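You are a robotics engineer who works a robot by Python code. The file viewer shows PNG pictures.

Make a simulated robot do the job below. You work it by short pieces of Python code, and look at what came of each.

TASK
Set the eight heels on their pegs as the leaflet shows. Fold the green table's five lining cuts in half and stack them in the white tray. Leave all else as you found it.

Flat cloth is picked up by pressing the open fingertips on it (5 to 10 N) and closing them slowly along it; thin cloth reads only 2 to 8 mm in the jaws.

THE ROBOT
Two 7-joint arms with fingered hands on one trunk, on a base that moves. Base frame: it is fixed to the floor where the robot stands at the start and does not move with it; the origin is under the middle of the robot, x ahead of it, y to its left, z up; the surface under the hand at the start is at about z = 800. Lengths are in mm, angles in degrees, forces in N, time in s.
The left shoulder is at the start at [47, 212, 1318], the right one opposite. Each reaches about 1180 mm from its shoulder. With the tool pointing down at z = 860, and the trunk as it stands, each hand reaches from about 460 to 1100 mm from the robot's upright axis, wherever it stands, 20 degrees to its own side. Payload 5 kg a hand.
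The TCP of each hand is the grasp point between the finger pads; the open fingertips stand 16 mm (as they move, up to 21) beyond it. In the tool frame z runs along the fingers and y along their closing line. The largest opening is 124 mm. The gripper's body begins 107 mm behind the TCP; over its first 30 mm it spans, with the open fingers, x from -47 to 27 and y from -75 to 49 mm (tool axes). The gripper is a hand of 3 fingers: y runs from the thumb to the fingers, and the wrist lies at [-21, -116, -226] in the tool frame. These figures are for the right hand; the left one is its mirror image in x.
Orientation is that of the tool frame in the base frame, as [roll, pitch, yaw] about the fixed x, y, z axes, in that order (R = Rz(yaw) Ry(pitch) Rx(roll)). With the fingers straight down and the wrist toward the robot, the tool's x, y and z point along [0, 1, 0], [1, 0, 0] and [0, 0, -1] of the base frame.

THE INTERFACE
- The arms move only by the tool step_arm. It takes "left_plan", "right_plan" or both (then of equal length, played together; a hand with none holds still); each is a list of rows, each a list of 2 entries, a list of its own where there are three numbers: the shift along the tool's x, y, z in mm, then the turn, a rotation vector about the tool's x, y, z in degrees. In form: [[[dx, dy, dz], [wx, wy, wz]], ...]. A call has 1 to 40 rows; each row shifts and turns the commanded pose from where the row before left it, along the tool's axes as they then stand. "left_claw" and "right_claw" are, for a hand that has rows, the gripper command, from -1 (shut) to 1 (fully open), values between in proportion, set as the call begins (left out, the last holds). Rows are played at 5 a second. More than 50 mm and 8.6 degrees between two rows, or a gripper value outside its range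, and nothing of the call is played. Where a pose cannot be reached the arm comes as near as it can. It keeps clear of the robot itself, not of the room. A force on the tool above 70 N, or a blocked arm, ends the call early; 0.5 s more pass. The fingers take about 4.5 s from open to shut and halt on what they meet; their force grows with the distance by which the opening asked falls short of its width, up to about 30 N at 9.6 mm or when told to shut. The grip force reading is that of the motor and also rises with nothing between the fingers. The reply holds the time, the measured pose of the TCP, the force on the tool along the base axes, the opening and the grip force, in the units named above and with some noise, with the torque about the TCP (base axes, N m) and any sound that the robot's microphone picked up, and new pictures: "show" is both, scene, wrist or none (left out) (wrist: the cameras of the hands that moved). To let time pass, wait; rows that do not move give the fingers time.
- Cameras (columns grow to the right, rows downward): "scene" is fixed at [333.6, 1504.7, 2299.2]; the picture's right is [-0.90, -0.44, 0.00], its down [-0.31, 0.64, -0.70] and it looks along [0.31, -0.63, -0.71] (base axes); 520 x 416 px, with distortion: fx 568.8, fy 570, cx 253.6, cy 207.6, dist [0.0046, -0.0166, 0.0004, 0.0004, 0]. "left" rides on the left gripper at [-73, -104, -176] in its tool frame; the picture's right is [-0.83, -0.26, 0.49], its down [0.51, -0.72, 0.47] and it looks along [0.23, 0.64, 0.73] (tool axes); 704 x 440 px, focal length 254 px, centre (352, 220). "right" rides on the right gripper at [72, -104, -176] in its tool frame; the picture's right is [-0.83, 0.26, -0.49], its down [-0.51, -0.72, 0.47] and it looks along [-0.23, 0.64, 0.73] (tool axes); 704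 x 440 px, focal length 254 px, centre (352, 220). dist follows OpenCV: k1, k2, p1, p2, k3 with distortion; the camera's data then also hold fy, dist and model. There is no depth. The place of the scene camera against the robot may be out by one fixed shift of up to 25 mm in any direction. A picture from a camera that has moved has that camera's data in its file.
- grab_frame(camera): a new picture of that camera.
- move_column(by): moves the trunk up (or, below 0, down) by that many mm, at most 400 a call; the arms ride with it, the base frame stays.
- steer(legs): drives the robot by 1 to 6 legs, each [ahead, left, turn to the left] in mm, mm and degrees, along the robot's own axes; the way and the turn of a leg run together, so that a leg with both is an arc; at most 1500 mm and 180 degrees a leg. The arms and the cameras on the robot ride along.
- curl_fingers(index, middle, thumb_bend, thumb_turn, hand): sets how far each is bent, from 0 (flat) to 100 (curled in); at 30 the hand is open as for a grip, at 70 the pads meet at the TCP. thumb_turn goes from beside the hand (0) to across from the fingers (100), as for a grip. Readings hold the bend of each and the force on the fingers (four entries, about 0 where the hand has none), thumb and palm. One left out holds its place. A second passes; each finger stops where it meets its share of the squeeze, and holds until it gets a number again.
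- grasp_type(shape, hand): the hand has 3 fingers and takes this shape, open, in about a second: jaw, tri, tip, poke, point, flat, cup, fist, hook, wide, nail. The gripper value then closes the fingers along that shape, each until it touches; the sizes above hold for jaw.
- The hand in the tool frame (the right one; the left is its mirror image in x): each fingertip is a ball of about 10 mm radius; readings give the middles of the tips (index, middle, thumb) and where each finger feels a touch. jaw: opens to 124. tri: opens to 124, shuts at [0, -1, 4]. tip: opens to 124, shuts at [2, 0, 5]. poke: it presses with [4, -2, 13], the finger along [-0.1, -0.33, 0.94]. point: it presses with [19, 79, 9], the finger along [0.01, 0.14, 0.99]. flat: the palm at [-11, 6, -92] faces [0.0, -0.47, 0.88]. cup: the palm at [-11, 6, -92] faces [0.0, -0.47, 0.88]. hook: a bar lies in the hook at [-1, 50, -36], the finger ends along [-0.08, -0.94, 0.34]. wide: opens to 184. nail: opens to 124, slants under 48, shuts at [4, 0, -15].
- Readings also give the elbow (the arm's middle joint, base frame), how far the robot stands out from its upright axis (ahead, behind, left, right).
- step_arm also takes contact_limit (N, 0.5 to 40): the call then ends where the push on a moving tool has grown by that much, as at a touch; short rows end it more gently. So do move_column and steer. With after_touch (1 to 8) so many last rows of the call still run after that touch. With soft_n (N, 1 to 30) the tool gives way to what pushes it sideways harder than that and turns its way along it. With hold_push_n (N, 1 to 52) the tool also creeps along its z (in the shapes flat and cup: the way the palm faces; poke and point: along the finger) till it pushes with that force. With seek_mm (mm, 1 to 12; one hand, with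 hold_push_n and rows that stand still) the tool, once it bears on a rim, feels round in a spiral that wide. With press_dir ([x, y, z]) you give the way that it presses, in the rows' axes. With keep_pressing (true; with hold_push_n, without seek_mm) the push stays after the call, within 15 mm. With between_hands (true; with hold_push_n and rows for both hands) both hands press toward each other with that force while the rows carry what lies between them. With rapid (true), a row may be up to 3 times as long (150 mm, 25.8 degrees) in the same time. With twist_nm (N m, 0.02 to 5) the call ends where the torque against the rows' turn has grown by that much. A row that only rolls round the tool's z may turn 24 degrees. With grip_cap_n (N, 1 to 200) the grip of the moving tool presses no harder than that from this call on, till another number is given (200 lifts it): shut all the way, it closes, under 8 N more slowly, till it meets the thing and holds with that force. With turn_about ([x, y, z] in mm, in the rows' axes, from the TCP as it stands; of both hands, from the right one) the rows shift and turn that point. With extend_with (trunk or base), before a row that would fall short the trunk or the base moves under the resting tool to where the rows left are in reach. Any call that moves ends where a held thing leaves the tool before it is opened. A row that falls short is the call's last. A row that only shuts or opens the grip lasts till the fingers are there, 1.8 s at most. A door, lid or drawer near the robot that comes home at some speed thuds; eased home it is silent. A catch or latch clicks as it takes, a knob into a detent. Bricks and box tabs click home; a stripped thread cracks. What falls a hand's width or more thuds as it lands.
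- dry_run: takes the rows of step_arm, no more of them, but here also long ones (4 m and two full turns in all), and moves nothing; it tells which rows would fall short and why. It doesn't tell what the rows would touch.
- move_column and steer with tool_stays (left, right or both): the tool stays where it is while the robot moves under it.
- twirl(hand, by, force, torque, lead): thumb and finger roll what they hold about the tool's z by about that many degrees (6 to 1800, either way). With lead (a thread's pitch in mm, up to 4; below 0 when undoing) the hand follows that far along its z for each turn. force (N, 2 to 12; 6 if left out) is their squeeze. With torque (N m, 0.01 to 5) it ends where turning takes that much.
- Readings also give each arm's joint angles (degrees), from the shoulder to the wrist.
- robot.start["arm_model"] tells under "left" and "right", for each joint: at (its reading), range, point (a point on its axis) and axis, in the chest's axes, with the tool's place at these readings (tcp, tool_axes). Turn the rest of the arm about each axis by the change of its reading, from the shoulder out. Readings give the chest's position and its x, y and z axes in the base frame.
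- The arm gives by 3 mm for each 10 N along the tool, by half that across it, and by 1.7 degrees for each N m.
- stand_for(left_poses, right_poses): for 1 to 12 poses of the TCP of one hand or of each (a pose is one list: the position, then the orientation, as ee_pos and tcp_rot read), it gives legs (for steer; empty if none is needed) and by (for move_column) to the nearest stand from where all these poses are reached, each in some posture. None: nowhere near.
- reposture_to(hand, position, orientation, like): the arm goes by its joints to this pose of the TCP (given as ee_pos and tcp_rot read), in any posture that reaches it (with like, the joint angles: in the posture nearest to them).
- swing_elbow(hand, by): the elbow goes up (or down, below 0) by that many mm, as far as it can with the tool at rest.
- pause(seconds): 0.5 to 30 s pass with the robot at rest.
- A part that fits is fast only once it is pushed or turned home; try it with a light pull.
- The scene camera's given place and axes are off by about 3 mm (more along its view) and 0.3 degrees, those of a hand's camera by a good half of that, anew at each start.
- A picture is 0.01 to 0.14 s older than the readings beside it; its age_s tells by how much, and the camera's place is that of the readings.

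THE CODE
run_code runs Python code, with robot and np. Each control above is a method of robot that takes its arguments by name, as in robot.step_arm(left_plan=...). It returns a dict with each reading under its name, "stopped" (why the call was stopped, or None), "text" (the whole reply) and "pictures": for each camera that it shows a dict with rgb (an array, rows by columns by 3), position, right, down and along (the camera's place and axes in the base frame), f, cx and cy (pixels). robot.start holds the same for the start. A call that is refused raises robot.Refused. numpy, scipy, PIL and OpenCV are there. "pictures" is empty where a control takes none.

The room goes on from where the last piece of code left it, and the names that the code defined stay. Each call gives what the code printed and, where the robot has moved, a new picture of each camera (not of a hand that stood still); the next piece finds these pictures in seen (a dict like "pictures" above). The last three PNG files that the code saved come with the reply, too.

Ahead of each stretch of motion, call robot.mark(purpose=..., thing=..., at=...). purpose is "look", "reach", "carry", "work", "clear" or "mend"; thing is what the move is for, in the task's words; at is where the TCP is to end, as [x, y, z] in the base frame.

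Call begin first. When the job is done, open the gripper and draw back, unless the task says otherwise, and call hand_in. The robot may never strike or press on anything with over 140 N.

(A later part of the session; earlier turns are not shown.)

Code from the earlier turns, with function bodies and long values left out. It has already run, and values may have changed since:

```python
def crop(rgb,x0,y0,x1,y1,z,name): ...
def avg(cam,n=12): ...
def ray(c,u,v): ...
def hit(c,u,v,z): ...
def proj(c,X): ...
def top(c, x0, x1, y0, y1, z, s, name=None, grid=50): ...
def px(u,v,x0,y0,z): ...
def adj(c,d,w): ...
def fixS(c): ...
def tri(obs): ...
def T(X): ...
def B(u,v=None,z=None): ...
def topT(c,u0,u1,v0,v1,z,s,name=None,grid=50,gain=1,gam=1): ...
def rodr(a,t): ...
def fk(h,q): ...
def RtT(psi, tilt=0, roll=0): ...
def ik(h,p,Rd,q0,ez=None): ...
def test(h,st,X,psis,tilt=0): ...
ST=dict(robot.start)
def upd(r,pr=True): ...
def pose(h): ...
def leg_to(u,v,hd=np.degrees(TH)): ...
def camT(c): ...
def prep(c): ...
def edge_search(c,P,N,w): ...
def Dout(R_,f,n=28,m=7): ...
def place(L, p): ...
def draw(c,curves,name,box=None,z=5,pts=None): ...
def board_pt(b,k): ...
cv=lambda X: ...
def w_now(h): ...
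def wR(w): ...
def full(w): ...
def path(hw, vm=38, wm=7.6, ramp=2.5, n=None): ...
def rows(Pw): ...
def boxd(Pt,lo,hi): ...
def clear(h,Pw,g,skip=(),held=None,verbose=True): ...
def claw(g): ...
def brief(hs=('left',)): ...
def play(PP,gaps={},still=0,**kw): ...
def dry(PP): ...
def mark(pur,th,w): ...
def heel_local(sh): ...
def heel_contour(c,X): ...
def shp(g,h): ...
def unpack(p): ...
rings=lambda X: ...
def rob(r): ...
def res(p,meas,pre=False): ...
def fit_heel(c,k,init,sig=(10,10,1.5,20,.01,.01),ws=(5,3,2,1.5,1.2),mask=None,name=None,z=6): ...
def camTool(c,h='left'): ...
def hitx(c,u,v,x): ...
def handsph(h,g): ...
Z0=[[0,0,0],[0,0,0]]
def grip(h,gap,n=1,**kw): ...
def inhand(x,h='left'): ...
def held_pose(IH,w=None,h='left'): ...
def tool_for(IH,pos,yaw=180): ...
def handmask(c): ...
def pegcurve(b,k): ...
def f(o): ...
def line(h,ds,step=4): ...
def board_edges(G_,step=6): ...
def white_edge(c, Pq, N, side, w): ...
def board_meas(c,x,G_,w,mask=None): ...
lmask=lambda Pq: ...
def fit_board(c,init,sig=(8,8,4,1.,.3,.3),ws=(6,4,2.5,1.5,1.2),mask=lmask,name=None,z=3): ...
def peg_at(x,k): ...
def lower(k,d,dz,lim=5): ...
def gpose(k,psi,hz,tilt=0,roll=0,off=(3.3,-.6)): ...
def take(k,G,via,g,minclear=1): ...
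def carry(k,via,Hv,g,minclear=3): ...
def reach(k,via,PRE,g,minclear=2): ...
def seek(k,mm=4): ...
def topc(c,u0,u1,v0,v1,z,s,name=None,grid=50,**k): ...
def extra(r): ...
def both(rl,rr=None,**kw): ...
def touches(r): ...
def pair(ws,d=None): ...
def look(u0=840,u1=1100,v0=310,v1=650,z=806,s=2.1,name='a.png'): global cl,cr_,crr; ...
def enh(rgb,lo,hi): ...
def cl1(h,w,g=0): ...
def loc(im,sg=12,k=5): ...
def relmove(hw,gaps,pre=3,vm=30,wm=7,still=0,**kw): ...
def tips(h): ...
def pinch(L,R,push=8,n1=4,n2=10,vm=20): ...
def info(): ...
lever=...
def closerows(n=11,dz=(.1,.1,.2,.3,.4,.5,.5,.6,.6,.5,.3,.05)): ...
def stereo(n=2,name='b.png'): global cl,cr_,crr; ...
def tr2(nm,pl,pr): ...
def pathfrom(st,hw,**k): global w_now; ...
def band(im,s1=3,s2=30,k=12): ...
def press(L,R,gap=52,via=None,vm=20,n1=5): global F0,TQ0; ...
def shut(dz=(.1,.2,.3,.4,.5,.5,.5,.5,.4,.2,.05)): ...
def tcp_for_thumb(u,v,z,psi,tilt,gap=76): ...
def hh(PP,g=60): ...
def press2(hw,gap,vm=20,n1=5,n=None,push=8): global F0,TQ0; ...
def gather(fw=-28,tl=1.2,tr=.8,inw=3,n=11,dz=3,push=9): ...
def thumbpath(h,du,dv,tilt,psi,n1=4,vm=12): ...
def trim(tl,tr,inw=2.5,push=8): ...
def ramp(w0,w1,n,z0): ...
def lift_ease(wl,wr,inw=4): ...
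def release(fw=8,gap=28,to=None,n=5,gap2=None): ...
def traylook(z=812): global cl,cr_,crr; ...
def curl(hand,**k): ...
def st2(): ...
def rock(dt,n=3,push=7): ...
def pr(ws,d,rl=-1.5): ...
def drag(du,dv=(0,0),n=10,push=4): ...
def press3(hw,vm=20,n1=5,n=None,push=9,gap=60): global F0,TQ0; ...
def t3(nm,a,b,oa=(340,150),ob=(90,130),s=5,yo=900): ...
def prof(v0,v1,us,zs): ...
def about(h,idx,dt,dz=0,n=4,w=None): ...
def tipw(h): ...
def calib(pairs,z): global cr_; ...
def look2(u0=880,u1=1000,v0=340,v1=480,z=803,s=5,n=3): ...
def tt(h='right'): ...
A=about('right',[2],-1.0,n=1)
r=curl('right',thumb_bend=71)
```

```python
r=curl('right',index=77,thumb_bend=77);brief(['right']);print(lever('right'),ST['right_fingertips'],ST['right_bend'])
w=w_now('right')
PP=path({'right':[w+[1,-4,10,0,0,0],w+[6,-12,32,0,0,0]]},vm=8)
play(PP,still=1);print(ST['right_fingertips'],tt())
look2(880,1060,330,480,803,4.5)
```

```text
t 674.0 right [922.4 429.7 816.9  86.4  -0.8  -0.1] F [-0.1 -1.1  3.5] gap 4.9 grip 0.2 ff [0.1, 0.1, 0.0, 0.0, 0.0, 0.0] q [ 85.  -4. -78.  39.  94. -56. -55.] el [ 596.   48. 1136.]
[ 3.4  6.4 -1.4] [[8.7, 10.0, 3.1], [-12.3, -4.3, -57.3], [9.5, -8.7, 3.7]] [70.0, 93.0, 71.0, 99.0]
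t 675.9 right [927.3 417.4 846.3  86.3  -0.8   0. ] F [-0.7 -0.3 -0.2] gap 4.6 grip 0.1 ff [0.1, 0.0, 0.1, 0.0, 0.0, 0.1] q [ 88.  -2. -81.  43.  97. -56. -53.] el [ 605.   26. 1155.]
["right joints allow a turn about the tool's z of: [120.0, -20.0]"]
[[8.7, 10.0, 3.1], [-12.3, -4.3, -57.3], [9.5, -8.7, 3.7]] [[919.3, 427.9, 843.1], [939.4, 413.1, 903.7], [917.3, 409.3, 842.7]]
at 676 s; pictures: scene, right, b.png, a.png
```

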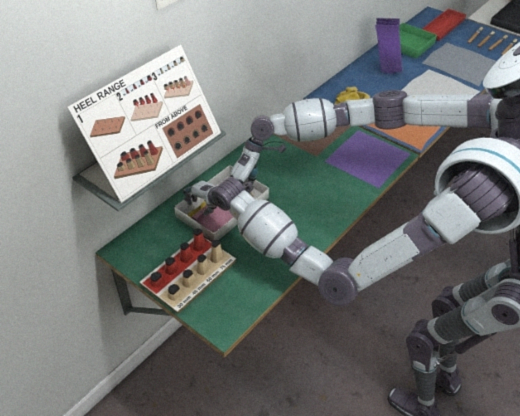

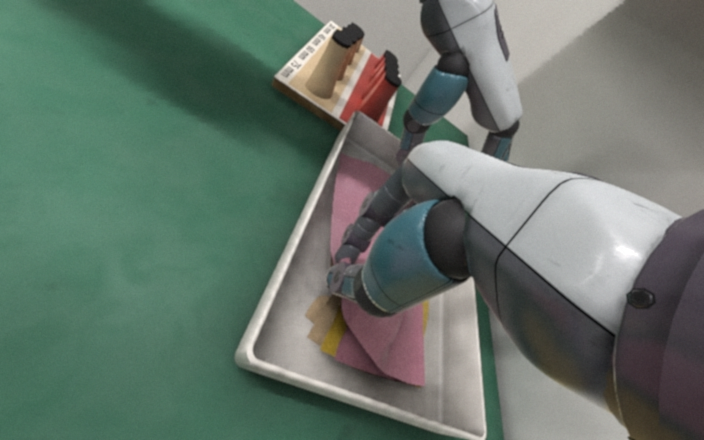

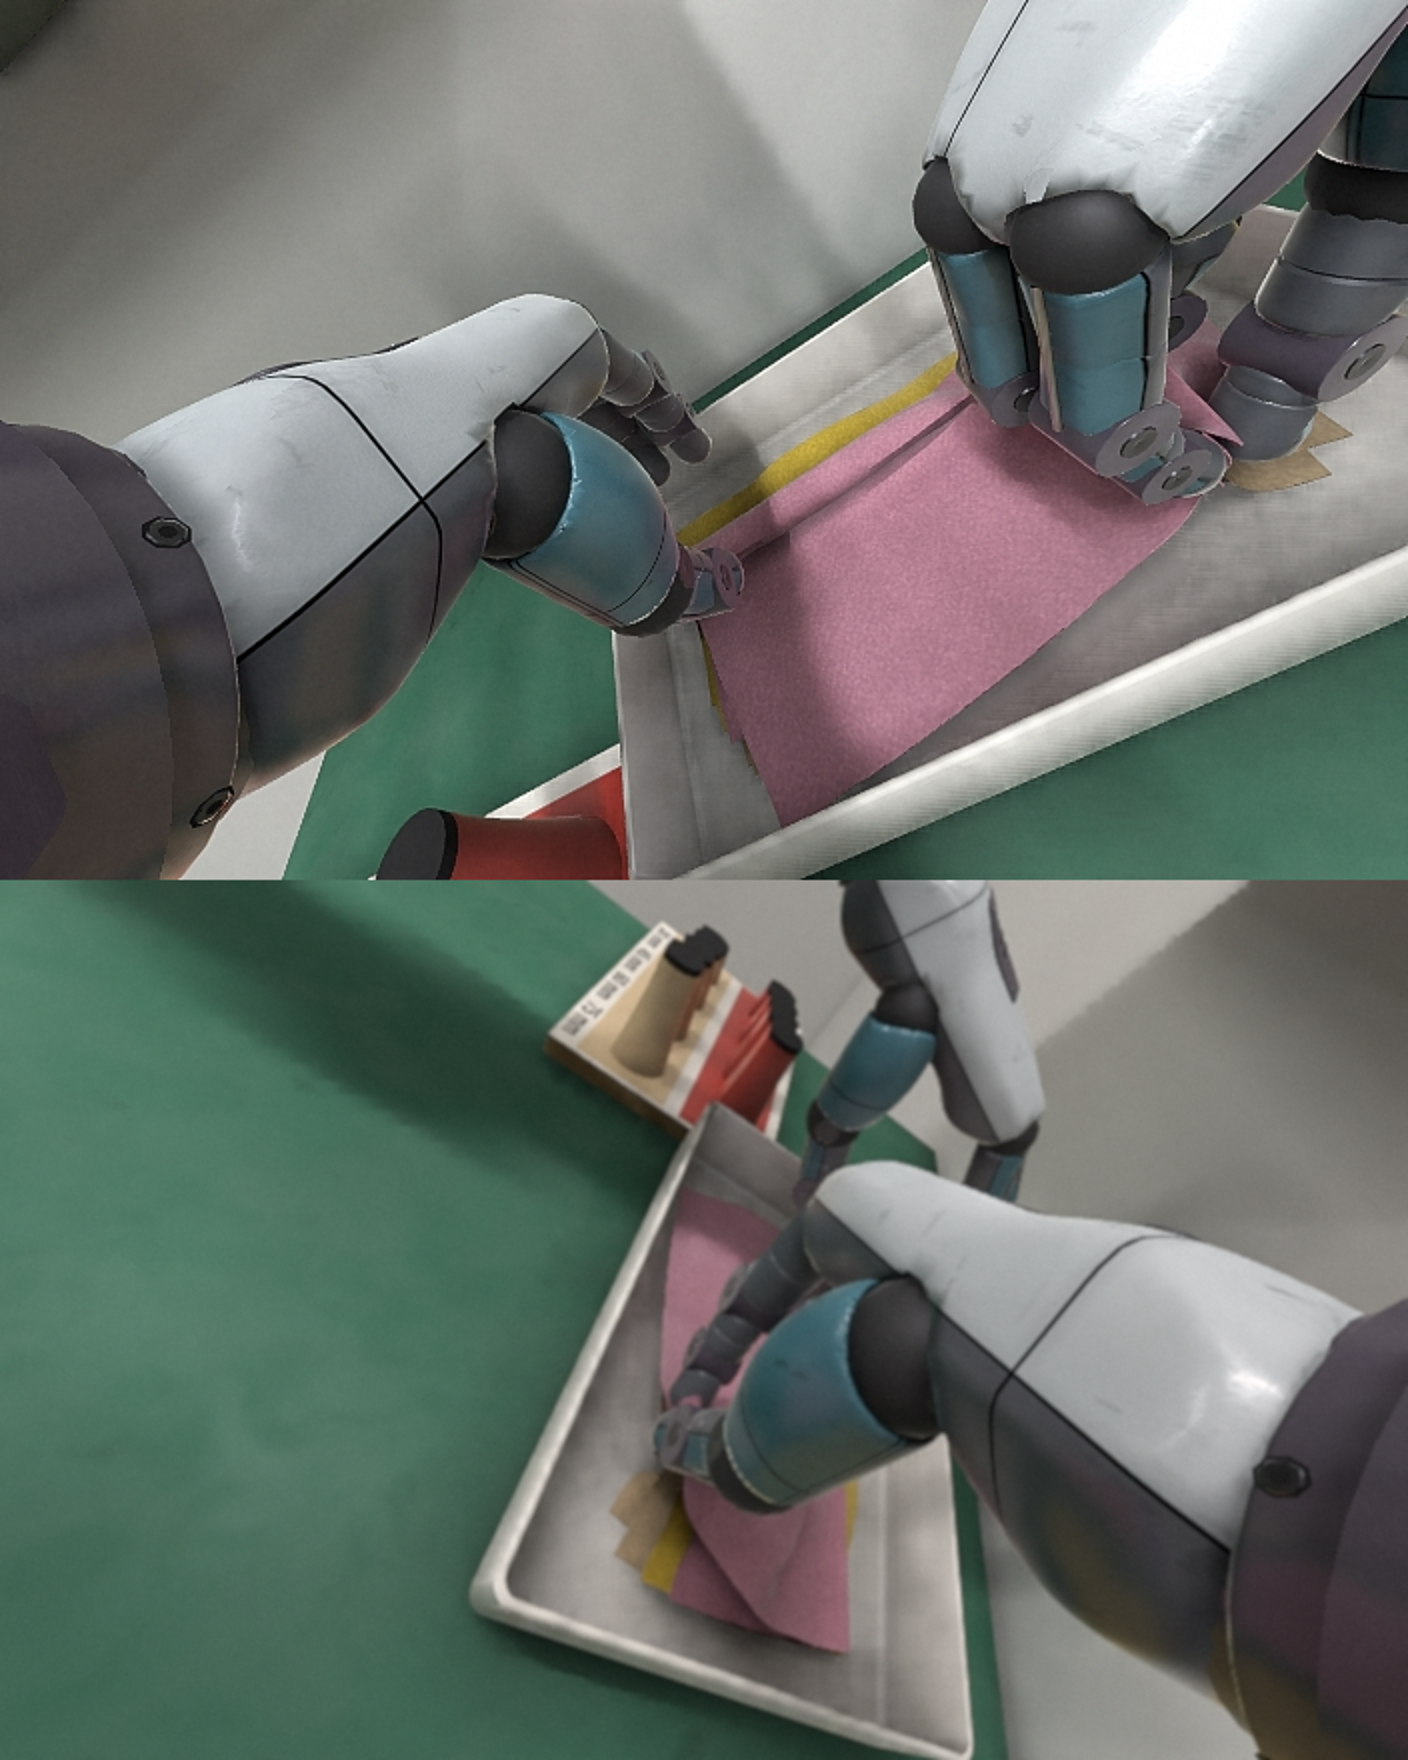

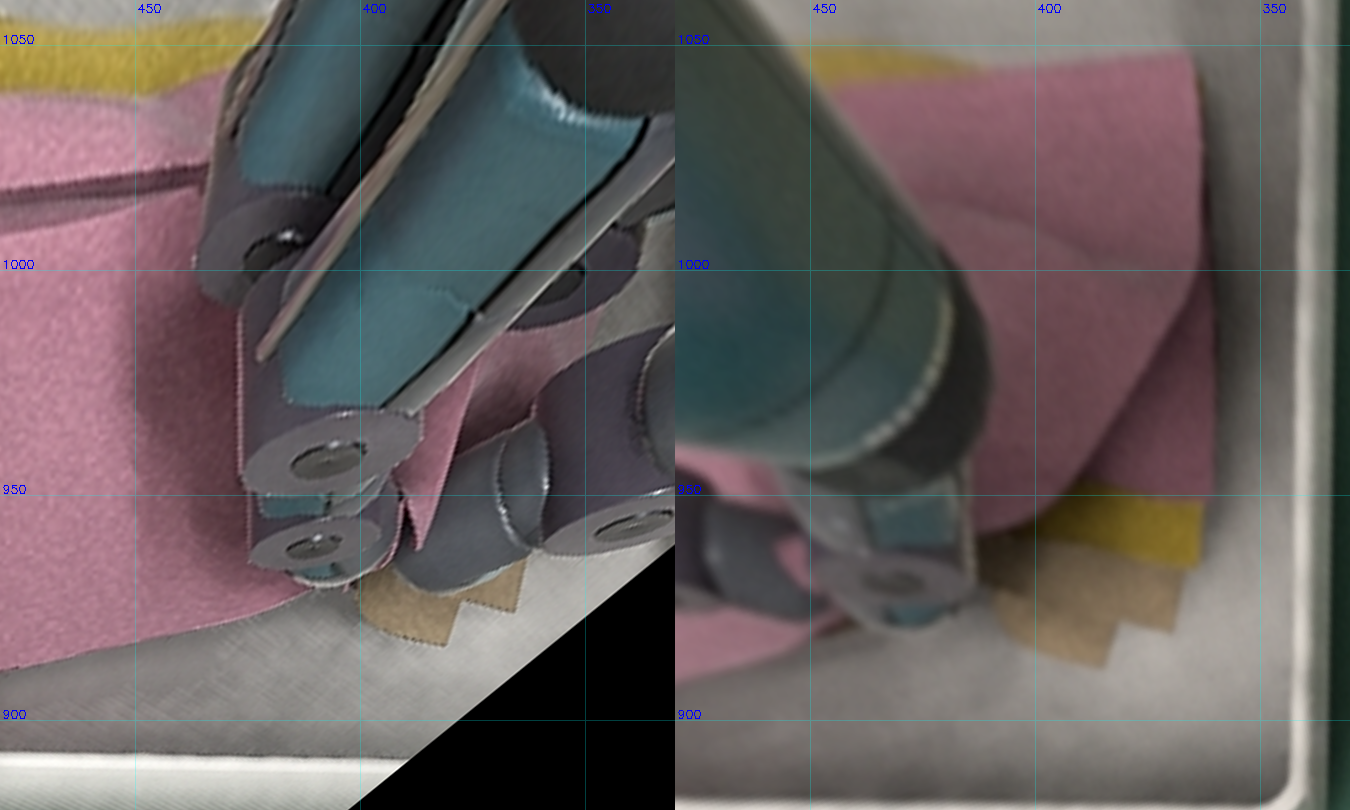

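```python
robot.mark(purpose='mend',thing='pink lining cut, top corner',at=B(960,423,838).tolist())
w=w_now('right')
PP=path({'right':[w+[18,2,3,-2,0,0],w+[33,5,-7,-3.5,0,0]]},vm=7)
dry(PP);clear('right',PP['right'],0)
play(PP,still=1);print(ST['right_fingertips'],tt())
look2(870,1075,330,640,808,2.6)
```

```text
every row is in reach
right fingertips at the last pose, as now bent (base frame): [[1031.0, 184.0, 837.0], [1046.0, 163.0, 897.0], [1024.0, 166.0, 837.0]]
right 8 rows; ik err 0.0; q [ 88.  -8. -79.  28.  99. -56. -59.] hand-table 23@8;
t 678.1 right [960.  422.5 839.3  82.9  -0.8   0. ] F [-0.4 -0.5  0. ] gap 4.6 grip 0.0 ff [0.0, 0.1, 0.0, 0.0, 0.1, 0.0] q [ 88.  -8. -78.  28.  98. -57. -59.] el [ 600.   81. 1163.]
["right joints allow a turn about the tool's z of: [130.0, 0.0]"]
[[8.7, 10.0, 3.1], [-12.3, -4.3, -57.3], [9.5, -8.7, 3.7]] [[952.6, 433.5, 836.1], [971.8, 417.5, 896.7], [949.5, 415.0, 835.7]]
at 678 s; pictures: scene, right, b.png, a.png
```

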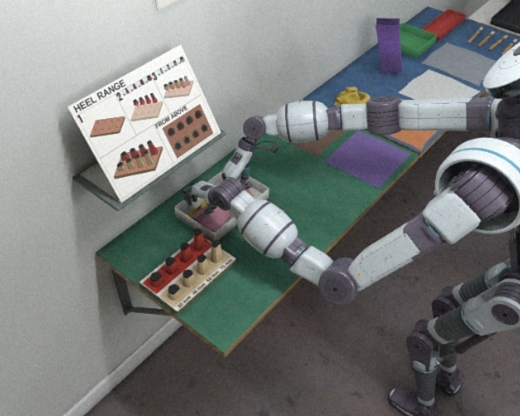

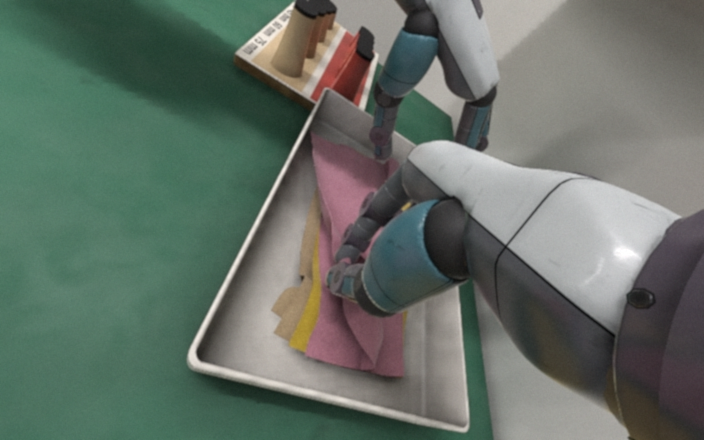

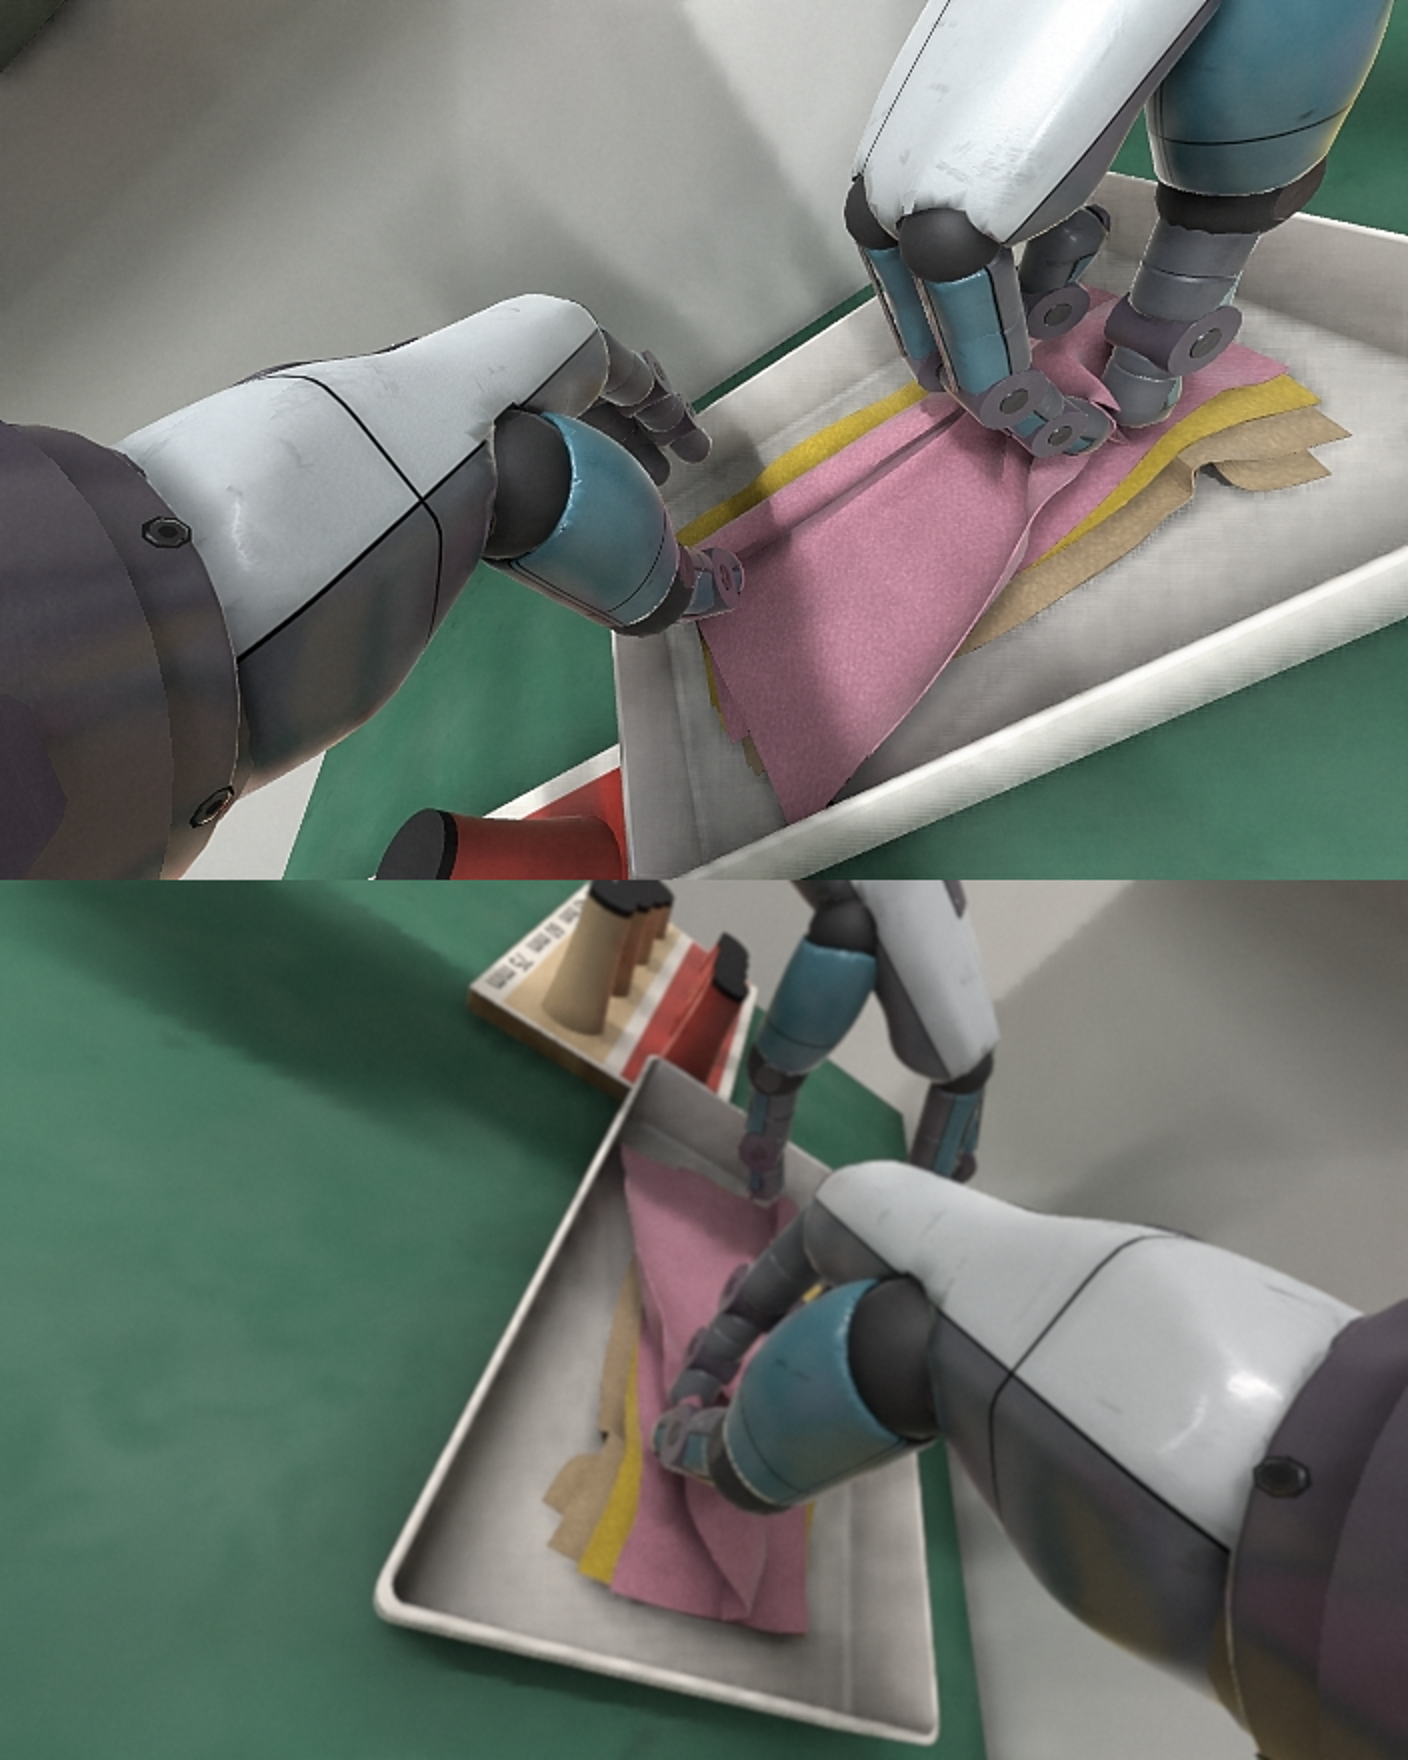

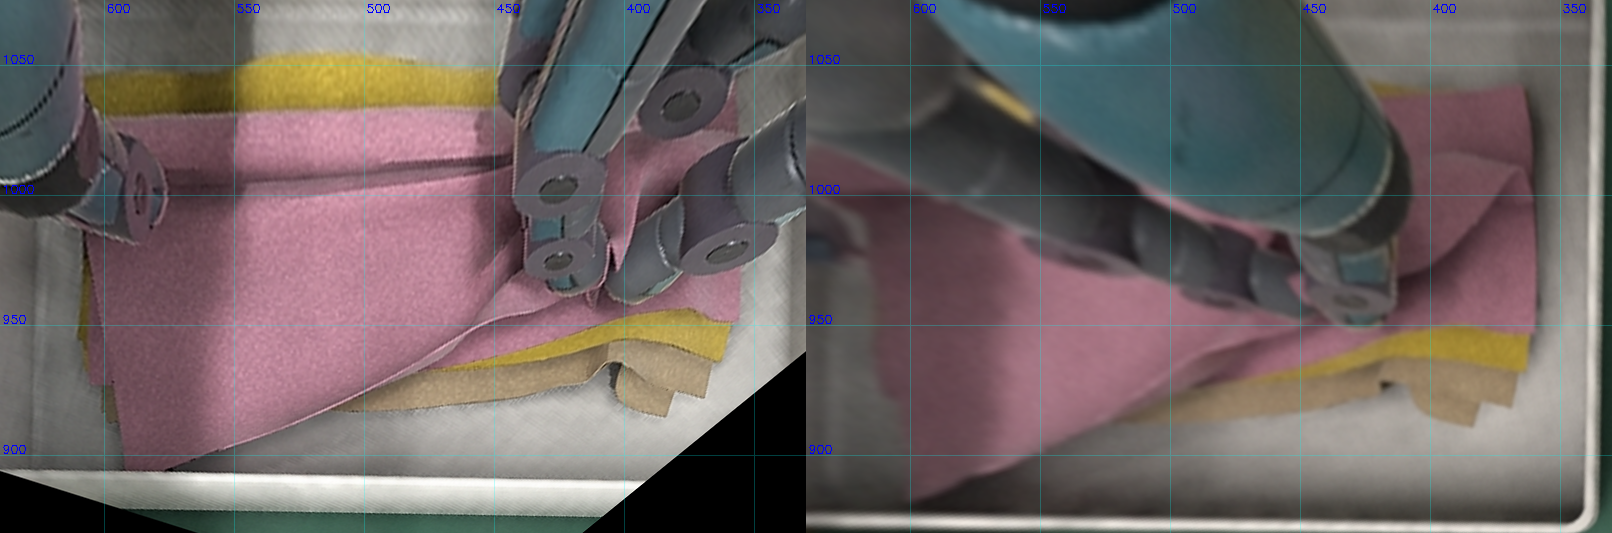

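```python
print(ST['right_bend'],ST.get('right_touch'),[k for k in ST if k.startswith('right')])
r=curl('right',index=85,thumb_bend=85);brief(['right']);print(ST['right_fingertips'],ST['right_bend']);print(r['text'])
stereo(2)
```

```text
[70.0, 93.0, 71.0, 99.0] [[13.6, 13.1, 16.8], None, None] ['right_ee_pos', 'right_tcp_rot', 'right_contact_force', 'right_torque', 'right_finger_gap', 'right_gripper_force', 'right_shape', 'right_bend', 'right_finger forces', 'right_fingertips', 'right_joint angles', 'right_elbow', 'right_mean force', "right joints allow a turn about the tool's z of", 'right_touch']
t 678.9 right [960.2 422.6 839.3  82.9  -0.8   0. ] F [-0.4 -0.2 -0.1] gap 4.6 grip 0.1 ff [0.1, 0.0, 0.1, 0.0, 0.0, 0.0] q [ 88.  -8. -78.  28.  98. -57. -59.] el [ 600.   81. 1163.]
[[10.0, 12.0, 4.1], [-12.3, -4.3, -57.3], [9.2, -7.4, 1.5]] [70.0, 93.0, 70.0, 99.0]
t: 678.9
left_ee_pos: [1091.5, 311.5, 856.5]
left_tcp_rot: [169.1, 0.9, 71.5]
left_contact_force: [0.0, 0.0, 0.4]
left_mean force: [0.02, -0.16, 0.19]
left_torque: [0.04, 0.03, 0.01]
left_finger_gap: 54.5
left_gripper_force: 0.0
left_shape: fingers
left_bend: [40.0, 40.0, 69.0, 100.0]
left_finger forces: [0.1, 0.0, 0.0, 0.0, 0.0, 0.0]
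left_fingertips: [[-9.2, 55.9, 5.1], [16.1, 56.0, 5.2], [-1.0, -12.8, 3.9]]
left_joint angles: [46.2, 23.5, -3.0, 81.3, 28.0, -60.7, -4.7]
left_elbow: [531.1, 472.9, 947.3]
right_ee_pos: [1035.1, 170.5, 839.3]
right_tcp_rot: [-179.2, 0.0, 158.5]
right_contact_force: [-0.4, -0.1, -0.1]
right_mean force: [-0.56, -0.11, -0.03]
right_torque: [0.05, -0.09, -0.02]
right_finger_gap: 4.6
right_gripper_force: 0.1
right_shape: fingers
right_bend: [70.0, 93.0, 70.0, 99.0]
right_finger forces: [0.1, 0.0, 0.1, 0.0, 0.0, 0.0]
right_fingertips: [[10.0, 12.0, 4.1], [-12.3, -4.3, -57.3], [9.2, -7.4, 1.5]]
right_joint angles: [88.2, -8.3, -77.9, 28.1, 98.2, -56.6, -58.8]
right_elbow: [601.2, -71.0, 1163.0]
trunk travel left (down, up): [-506.0, 58.0]
robot x, y, heading: [154.5, 158.1, -14.8]
stands out: [950.0, 260.0, 500.0, 290.0]
chest position: [183.1, 149.5, 1326.3]
chest axes: [[0.9168, -0.2395, -0.3194], [0.2527, 0.9675, 0.0], [0.3091, -0.0807, 0.9476]]
at 679 s; pictures: scene, b.png
```

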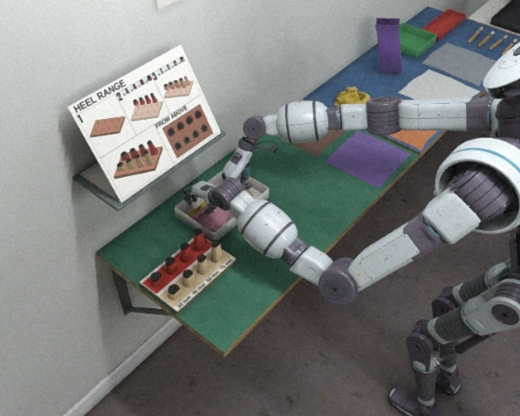

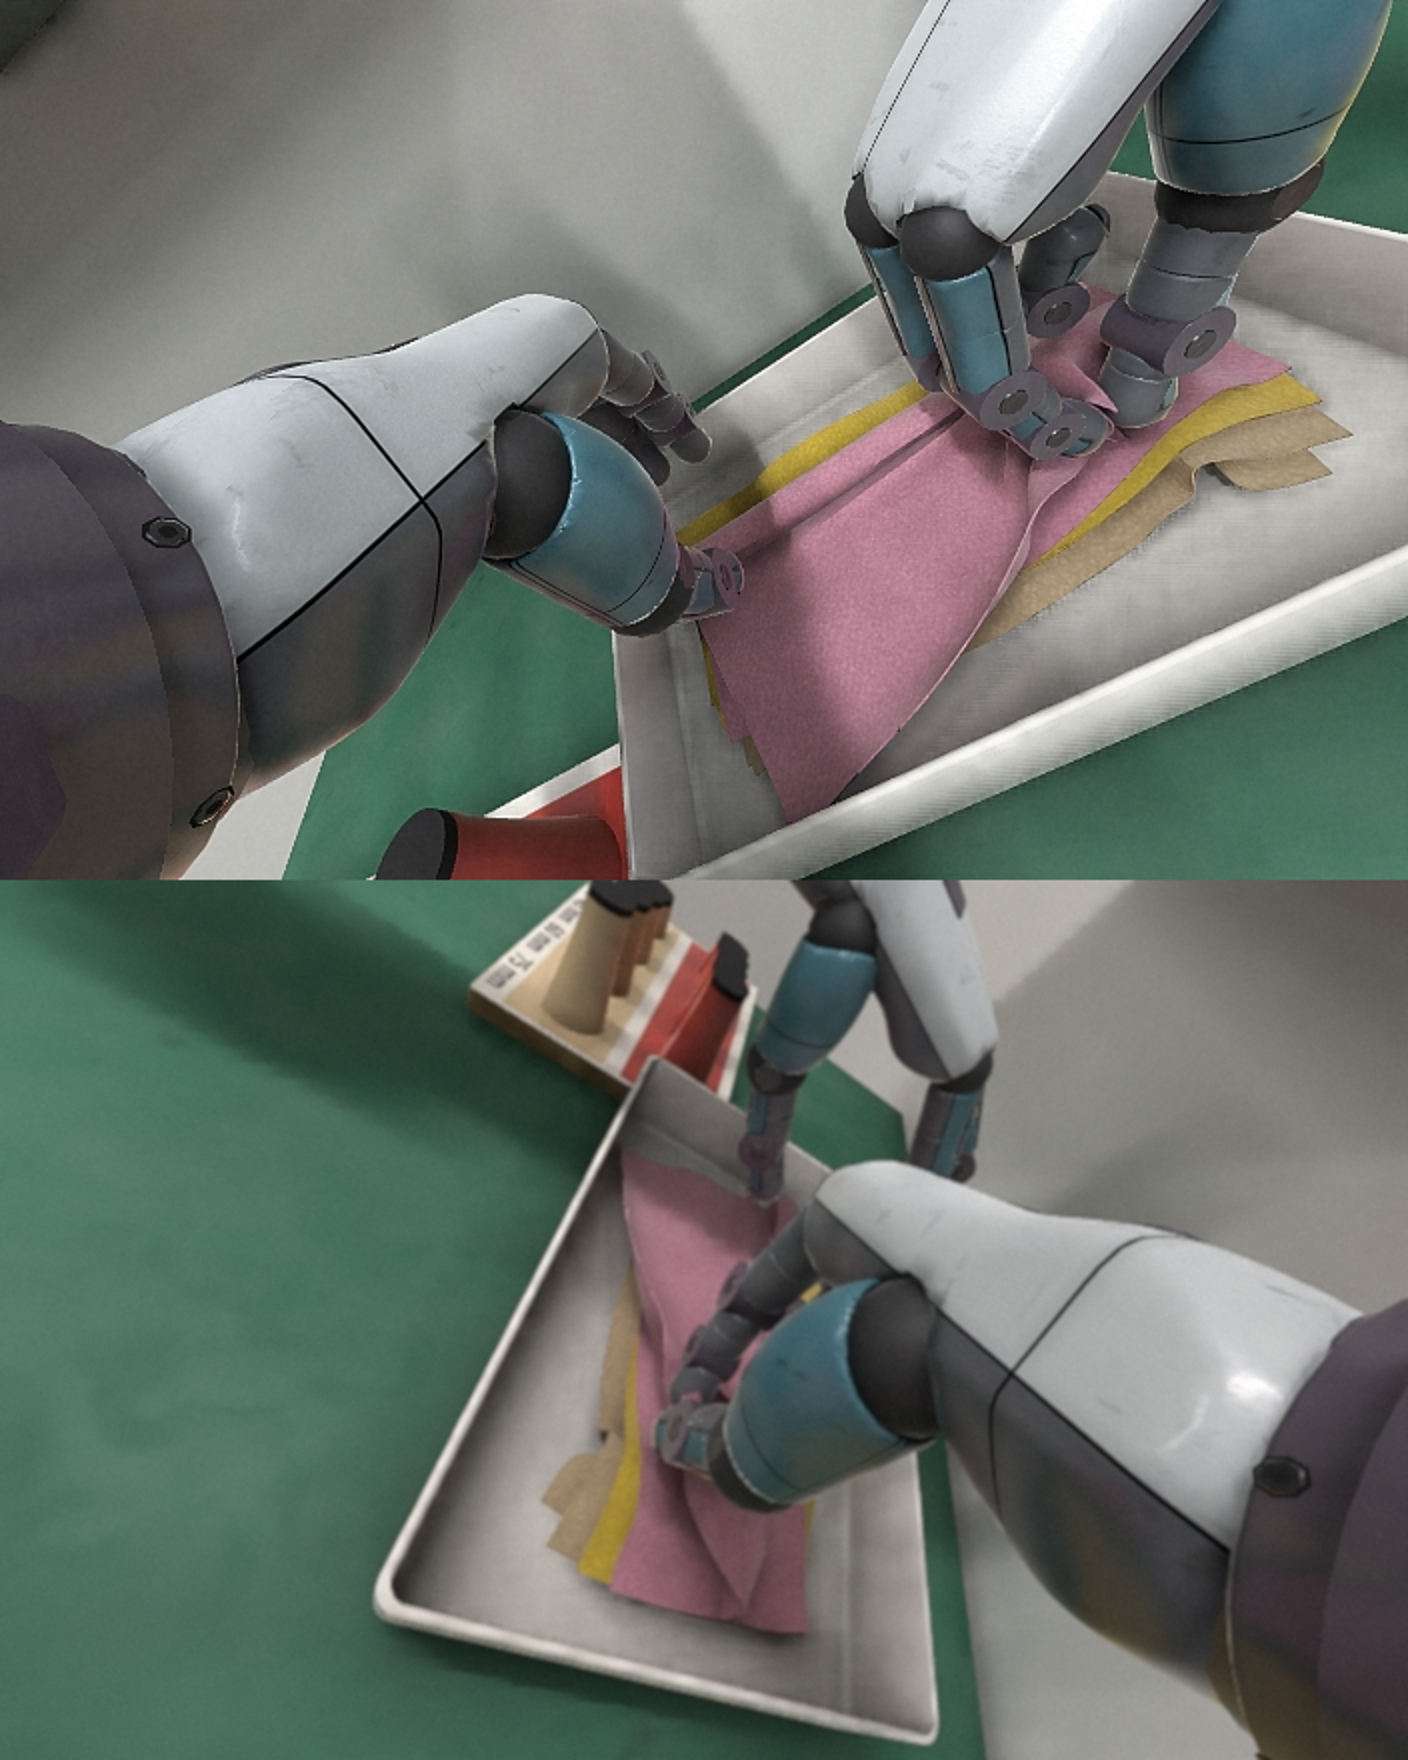

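```python
r=upd(robot.step_arm(right_plan=[Z0]*3,right_claw=-1,grip_cap_n=15));brief(['right']);extra(r);print(ST['right_shape'],ST['right_fingertips'],ST['right_bend'])
stereo(2)
```

```text
t 680.3 right [960.2 422.6 839.3  82.9  -0.8   0. ] F [-0.4 -0.3  0.2] gap 10.7 grip 14.9 ff [0.1, 0.1, 0.0, 0.0, 0.0, 0.1] q [ 88.  -8. -78.  28.  98. -57. -59.] el [ 600.   81. 1163.]
tip [[3.1, 12.6, 4.1], [-10.9, -4.2, -68.7], [3.3, -6.1, 1.7]] [69.0, 100.0, 71.0, 100.0]
at 680 s; pictures: scene, right, b.png
```

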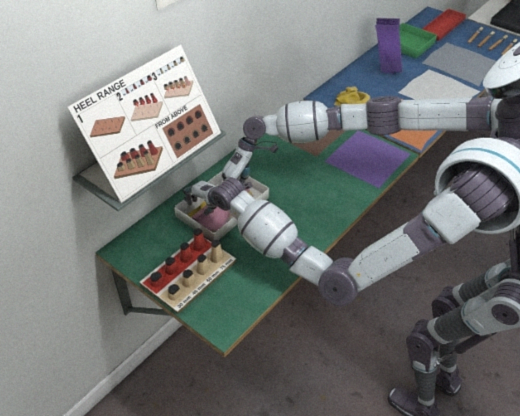

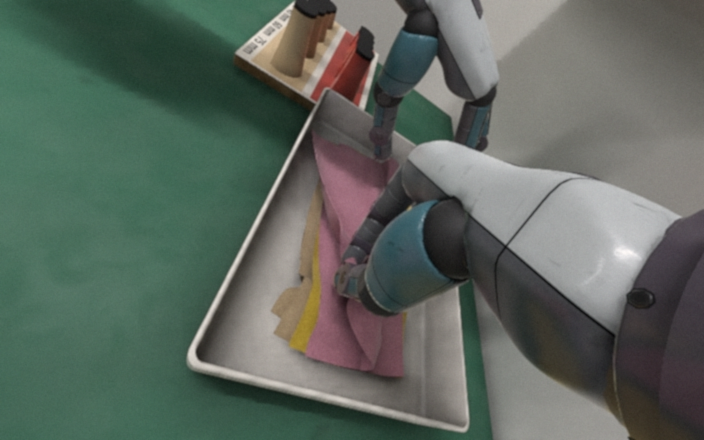

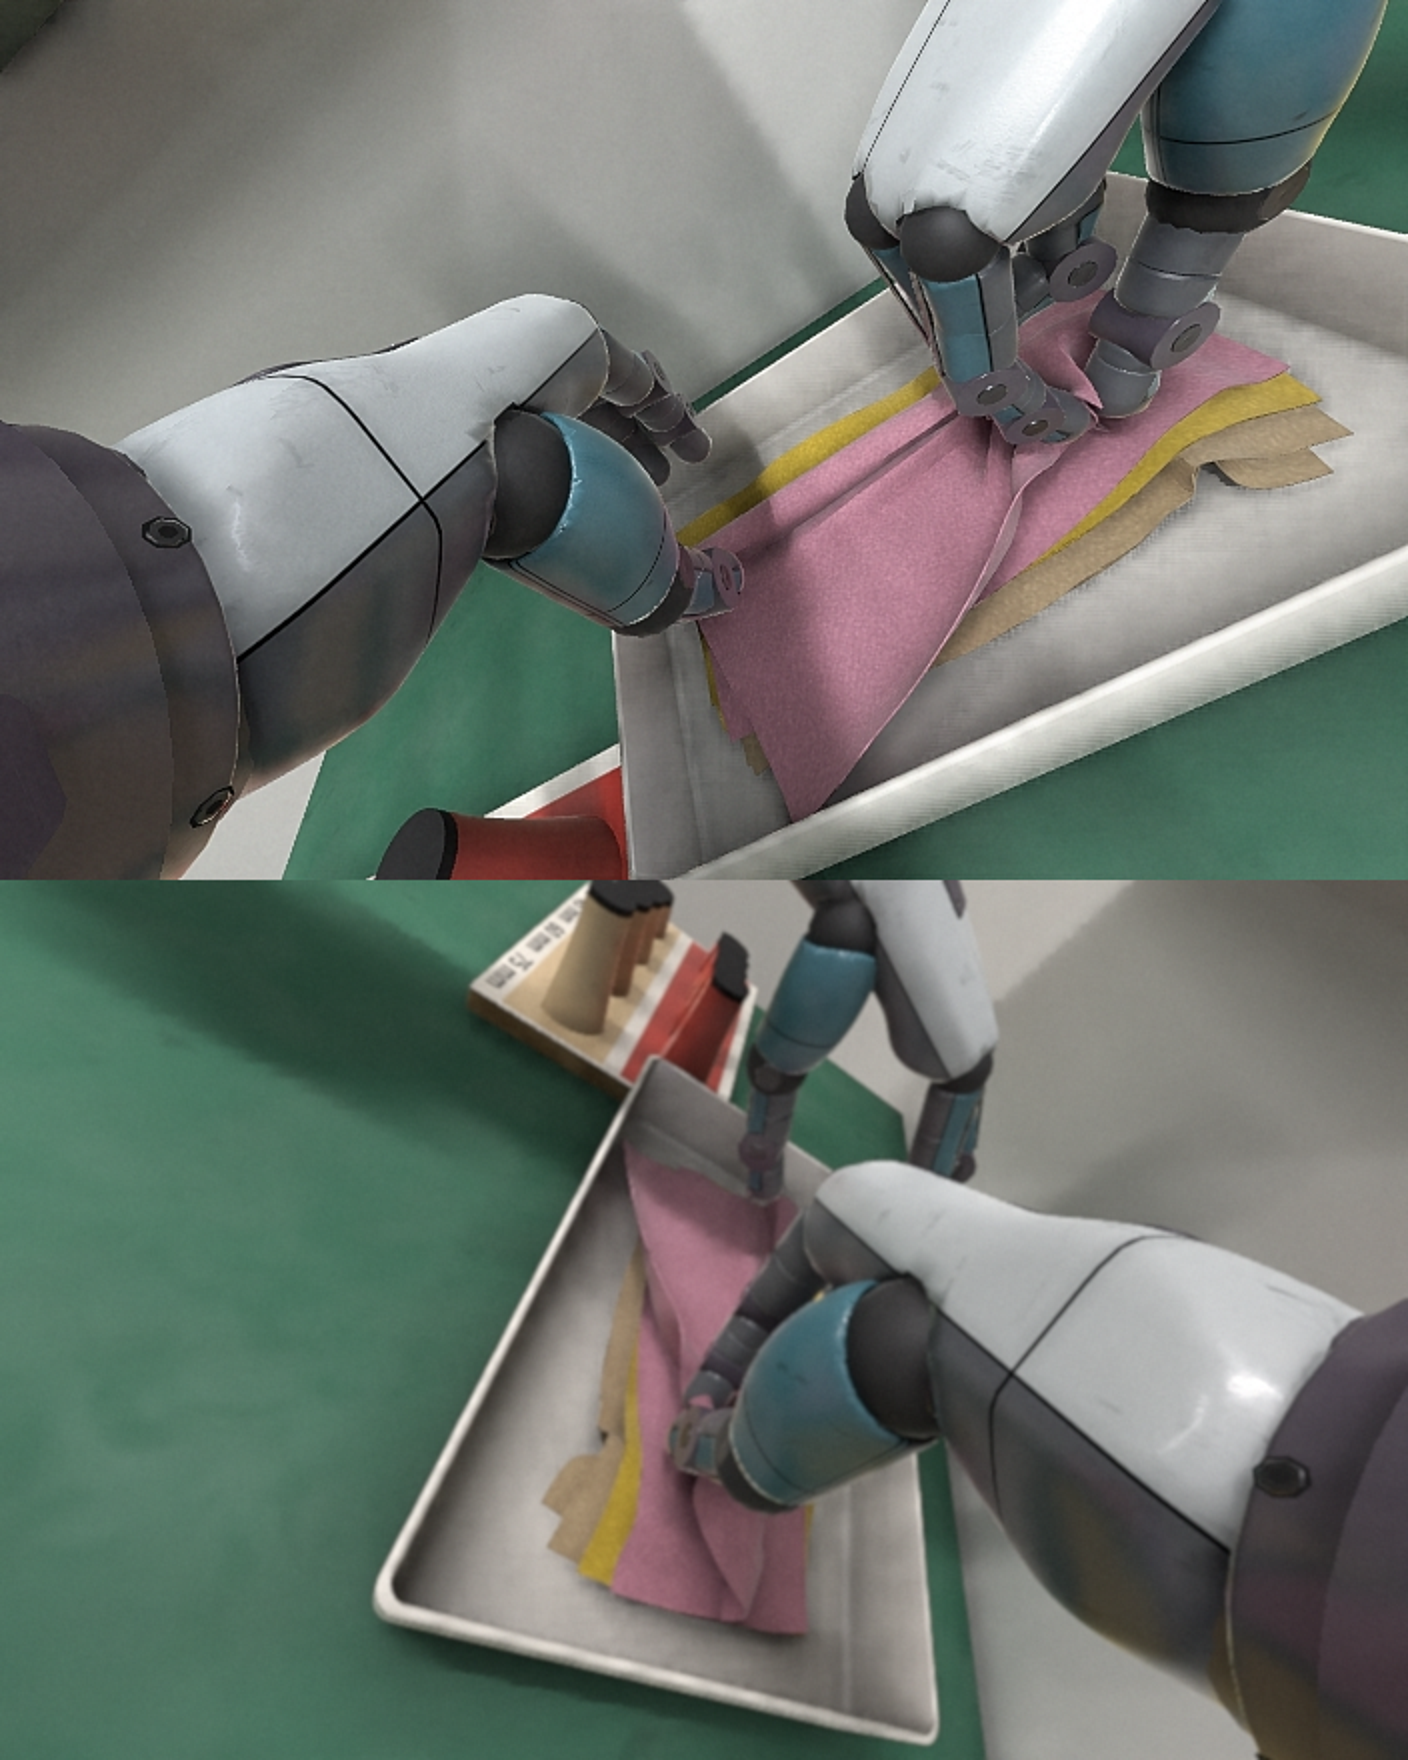

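```python
robot.mark(purpose='mend',thing='pink lining cut',at=B(935,425,950).tolist())
PP=path({'right':[[952,423,885,82,0,0],[935,425,950,80,0,0]],'left':[[945,580,895,-5,12,-1],[880,590,930,-8,14,-1]]},vm=14)
dry(PP);clear('right',PP['right'],0);clear('left',PP['left'],60);print(hh(PP,40))
play(PP,still=1)
stereo(2)
```

```text
every row is in reach
left fingertips at the last pose, as now bent (base frame): [[1047.0, 323.0, 939.0], [1056.0, 347.0, 939.0], [988.0, 356.0, 923.0]]
right fingertips at the last pose, as now bent (base frame): [[1014.0, 192.0, 947.0], [1021.0, 170.0, 1020.0], [1007.0, 175.0, 949.0]]
right 12 rows; ik err 0.0; q [ 94.   2. -80.  53.  94. -57. -37.] hand-table 23@0;
left 12 rows; ik err 0.0; q [ 36.  30.   4. 102.  36. -68.  -4.] hand-tray 30@0; hand-table 33@0;
(np.float64(81.7), 0, (np.int64(2), np.int64(14)), 40)
t 683.3 right [935.6 424.7 950.3  80.2  -0.1  -0.1] F [-0.7 -0.2 -0.1] gap 10.7 grip 15.0 ff [0.1, 0.0, 0.0, 0.0, 0.0, 0.0] q [ 94.   2. -82.  52.  96. -56. -38.] el [ 624.   -5. 1207.]
t 683.3 left [880.  590.3 929.5  -7.8  14.   -1.1] F [-0.   0.1  0.3] gap 54.5 grip 0.1 ff [0.0, 0.0, 0.0, 0.1, 0.0, 0.1] q [ 36.  30.   4. 102.  36. -68.  -4.] el [316. 641. 934.]
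["left joints allow a turn about the tool's z of: [190.0, -230.0]", "right joints allow a turn about the tool's z of: [140.0, -30.0]"]
at 683 s; pictures: scene, right, left, b.png
```

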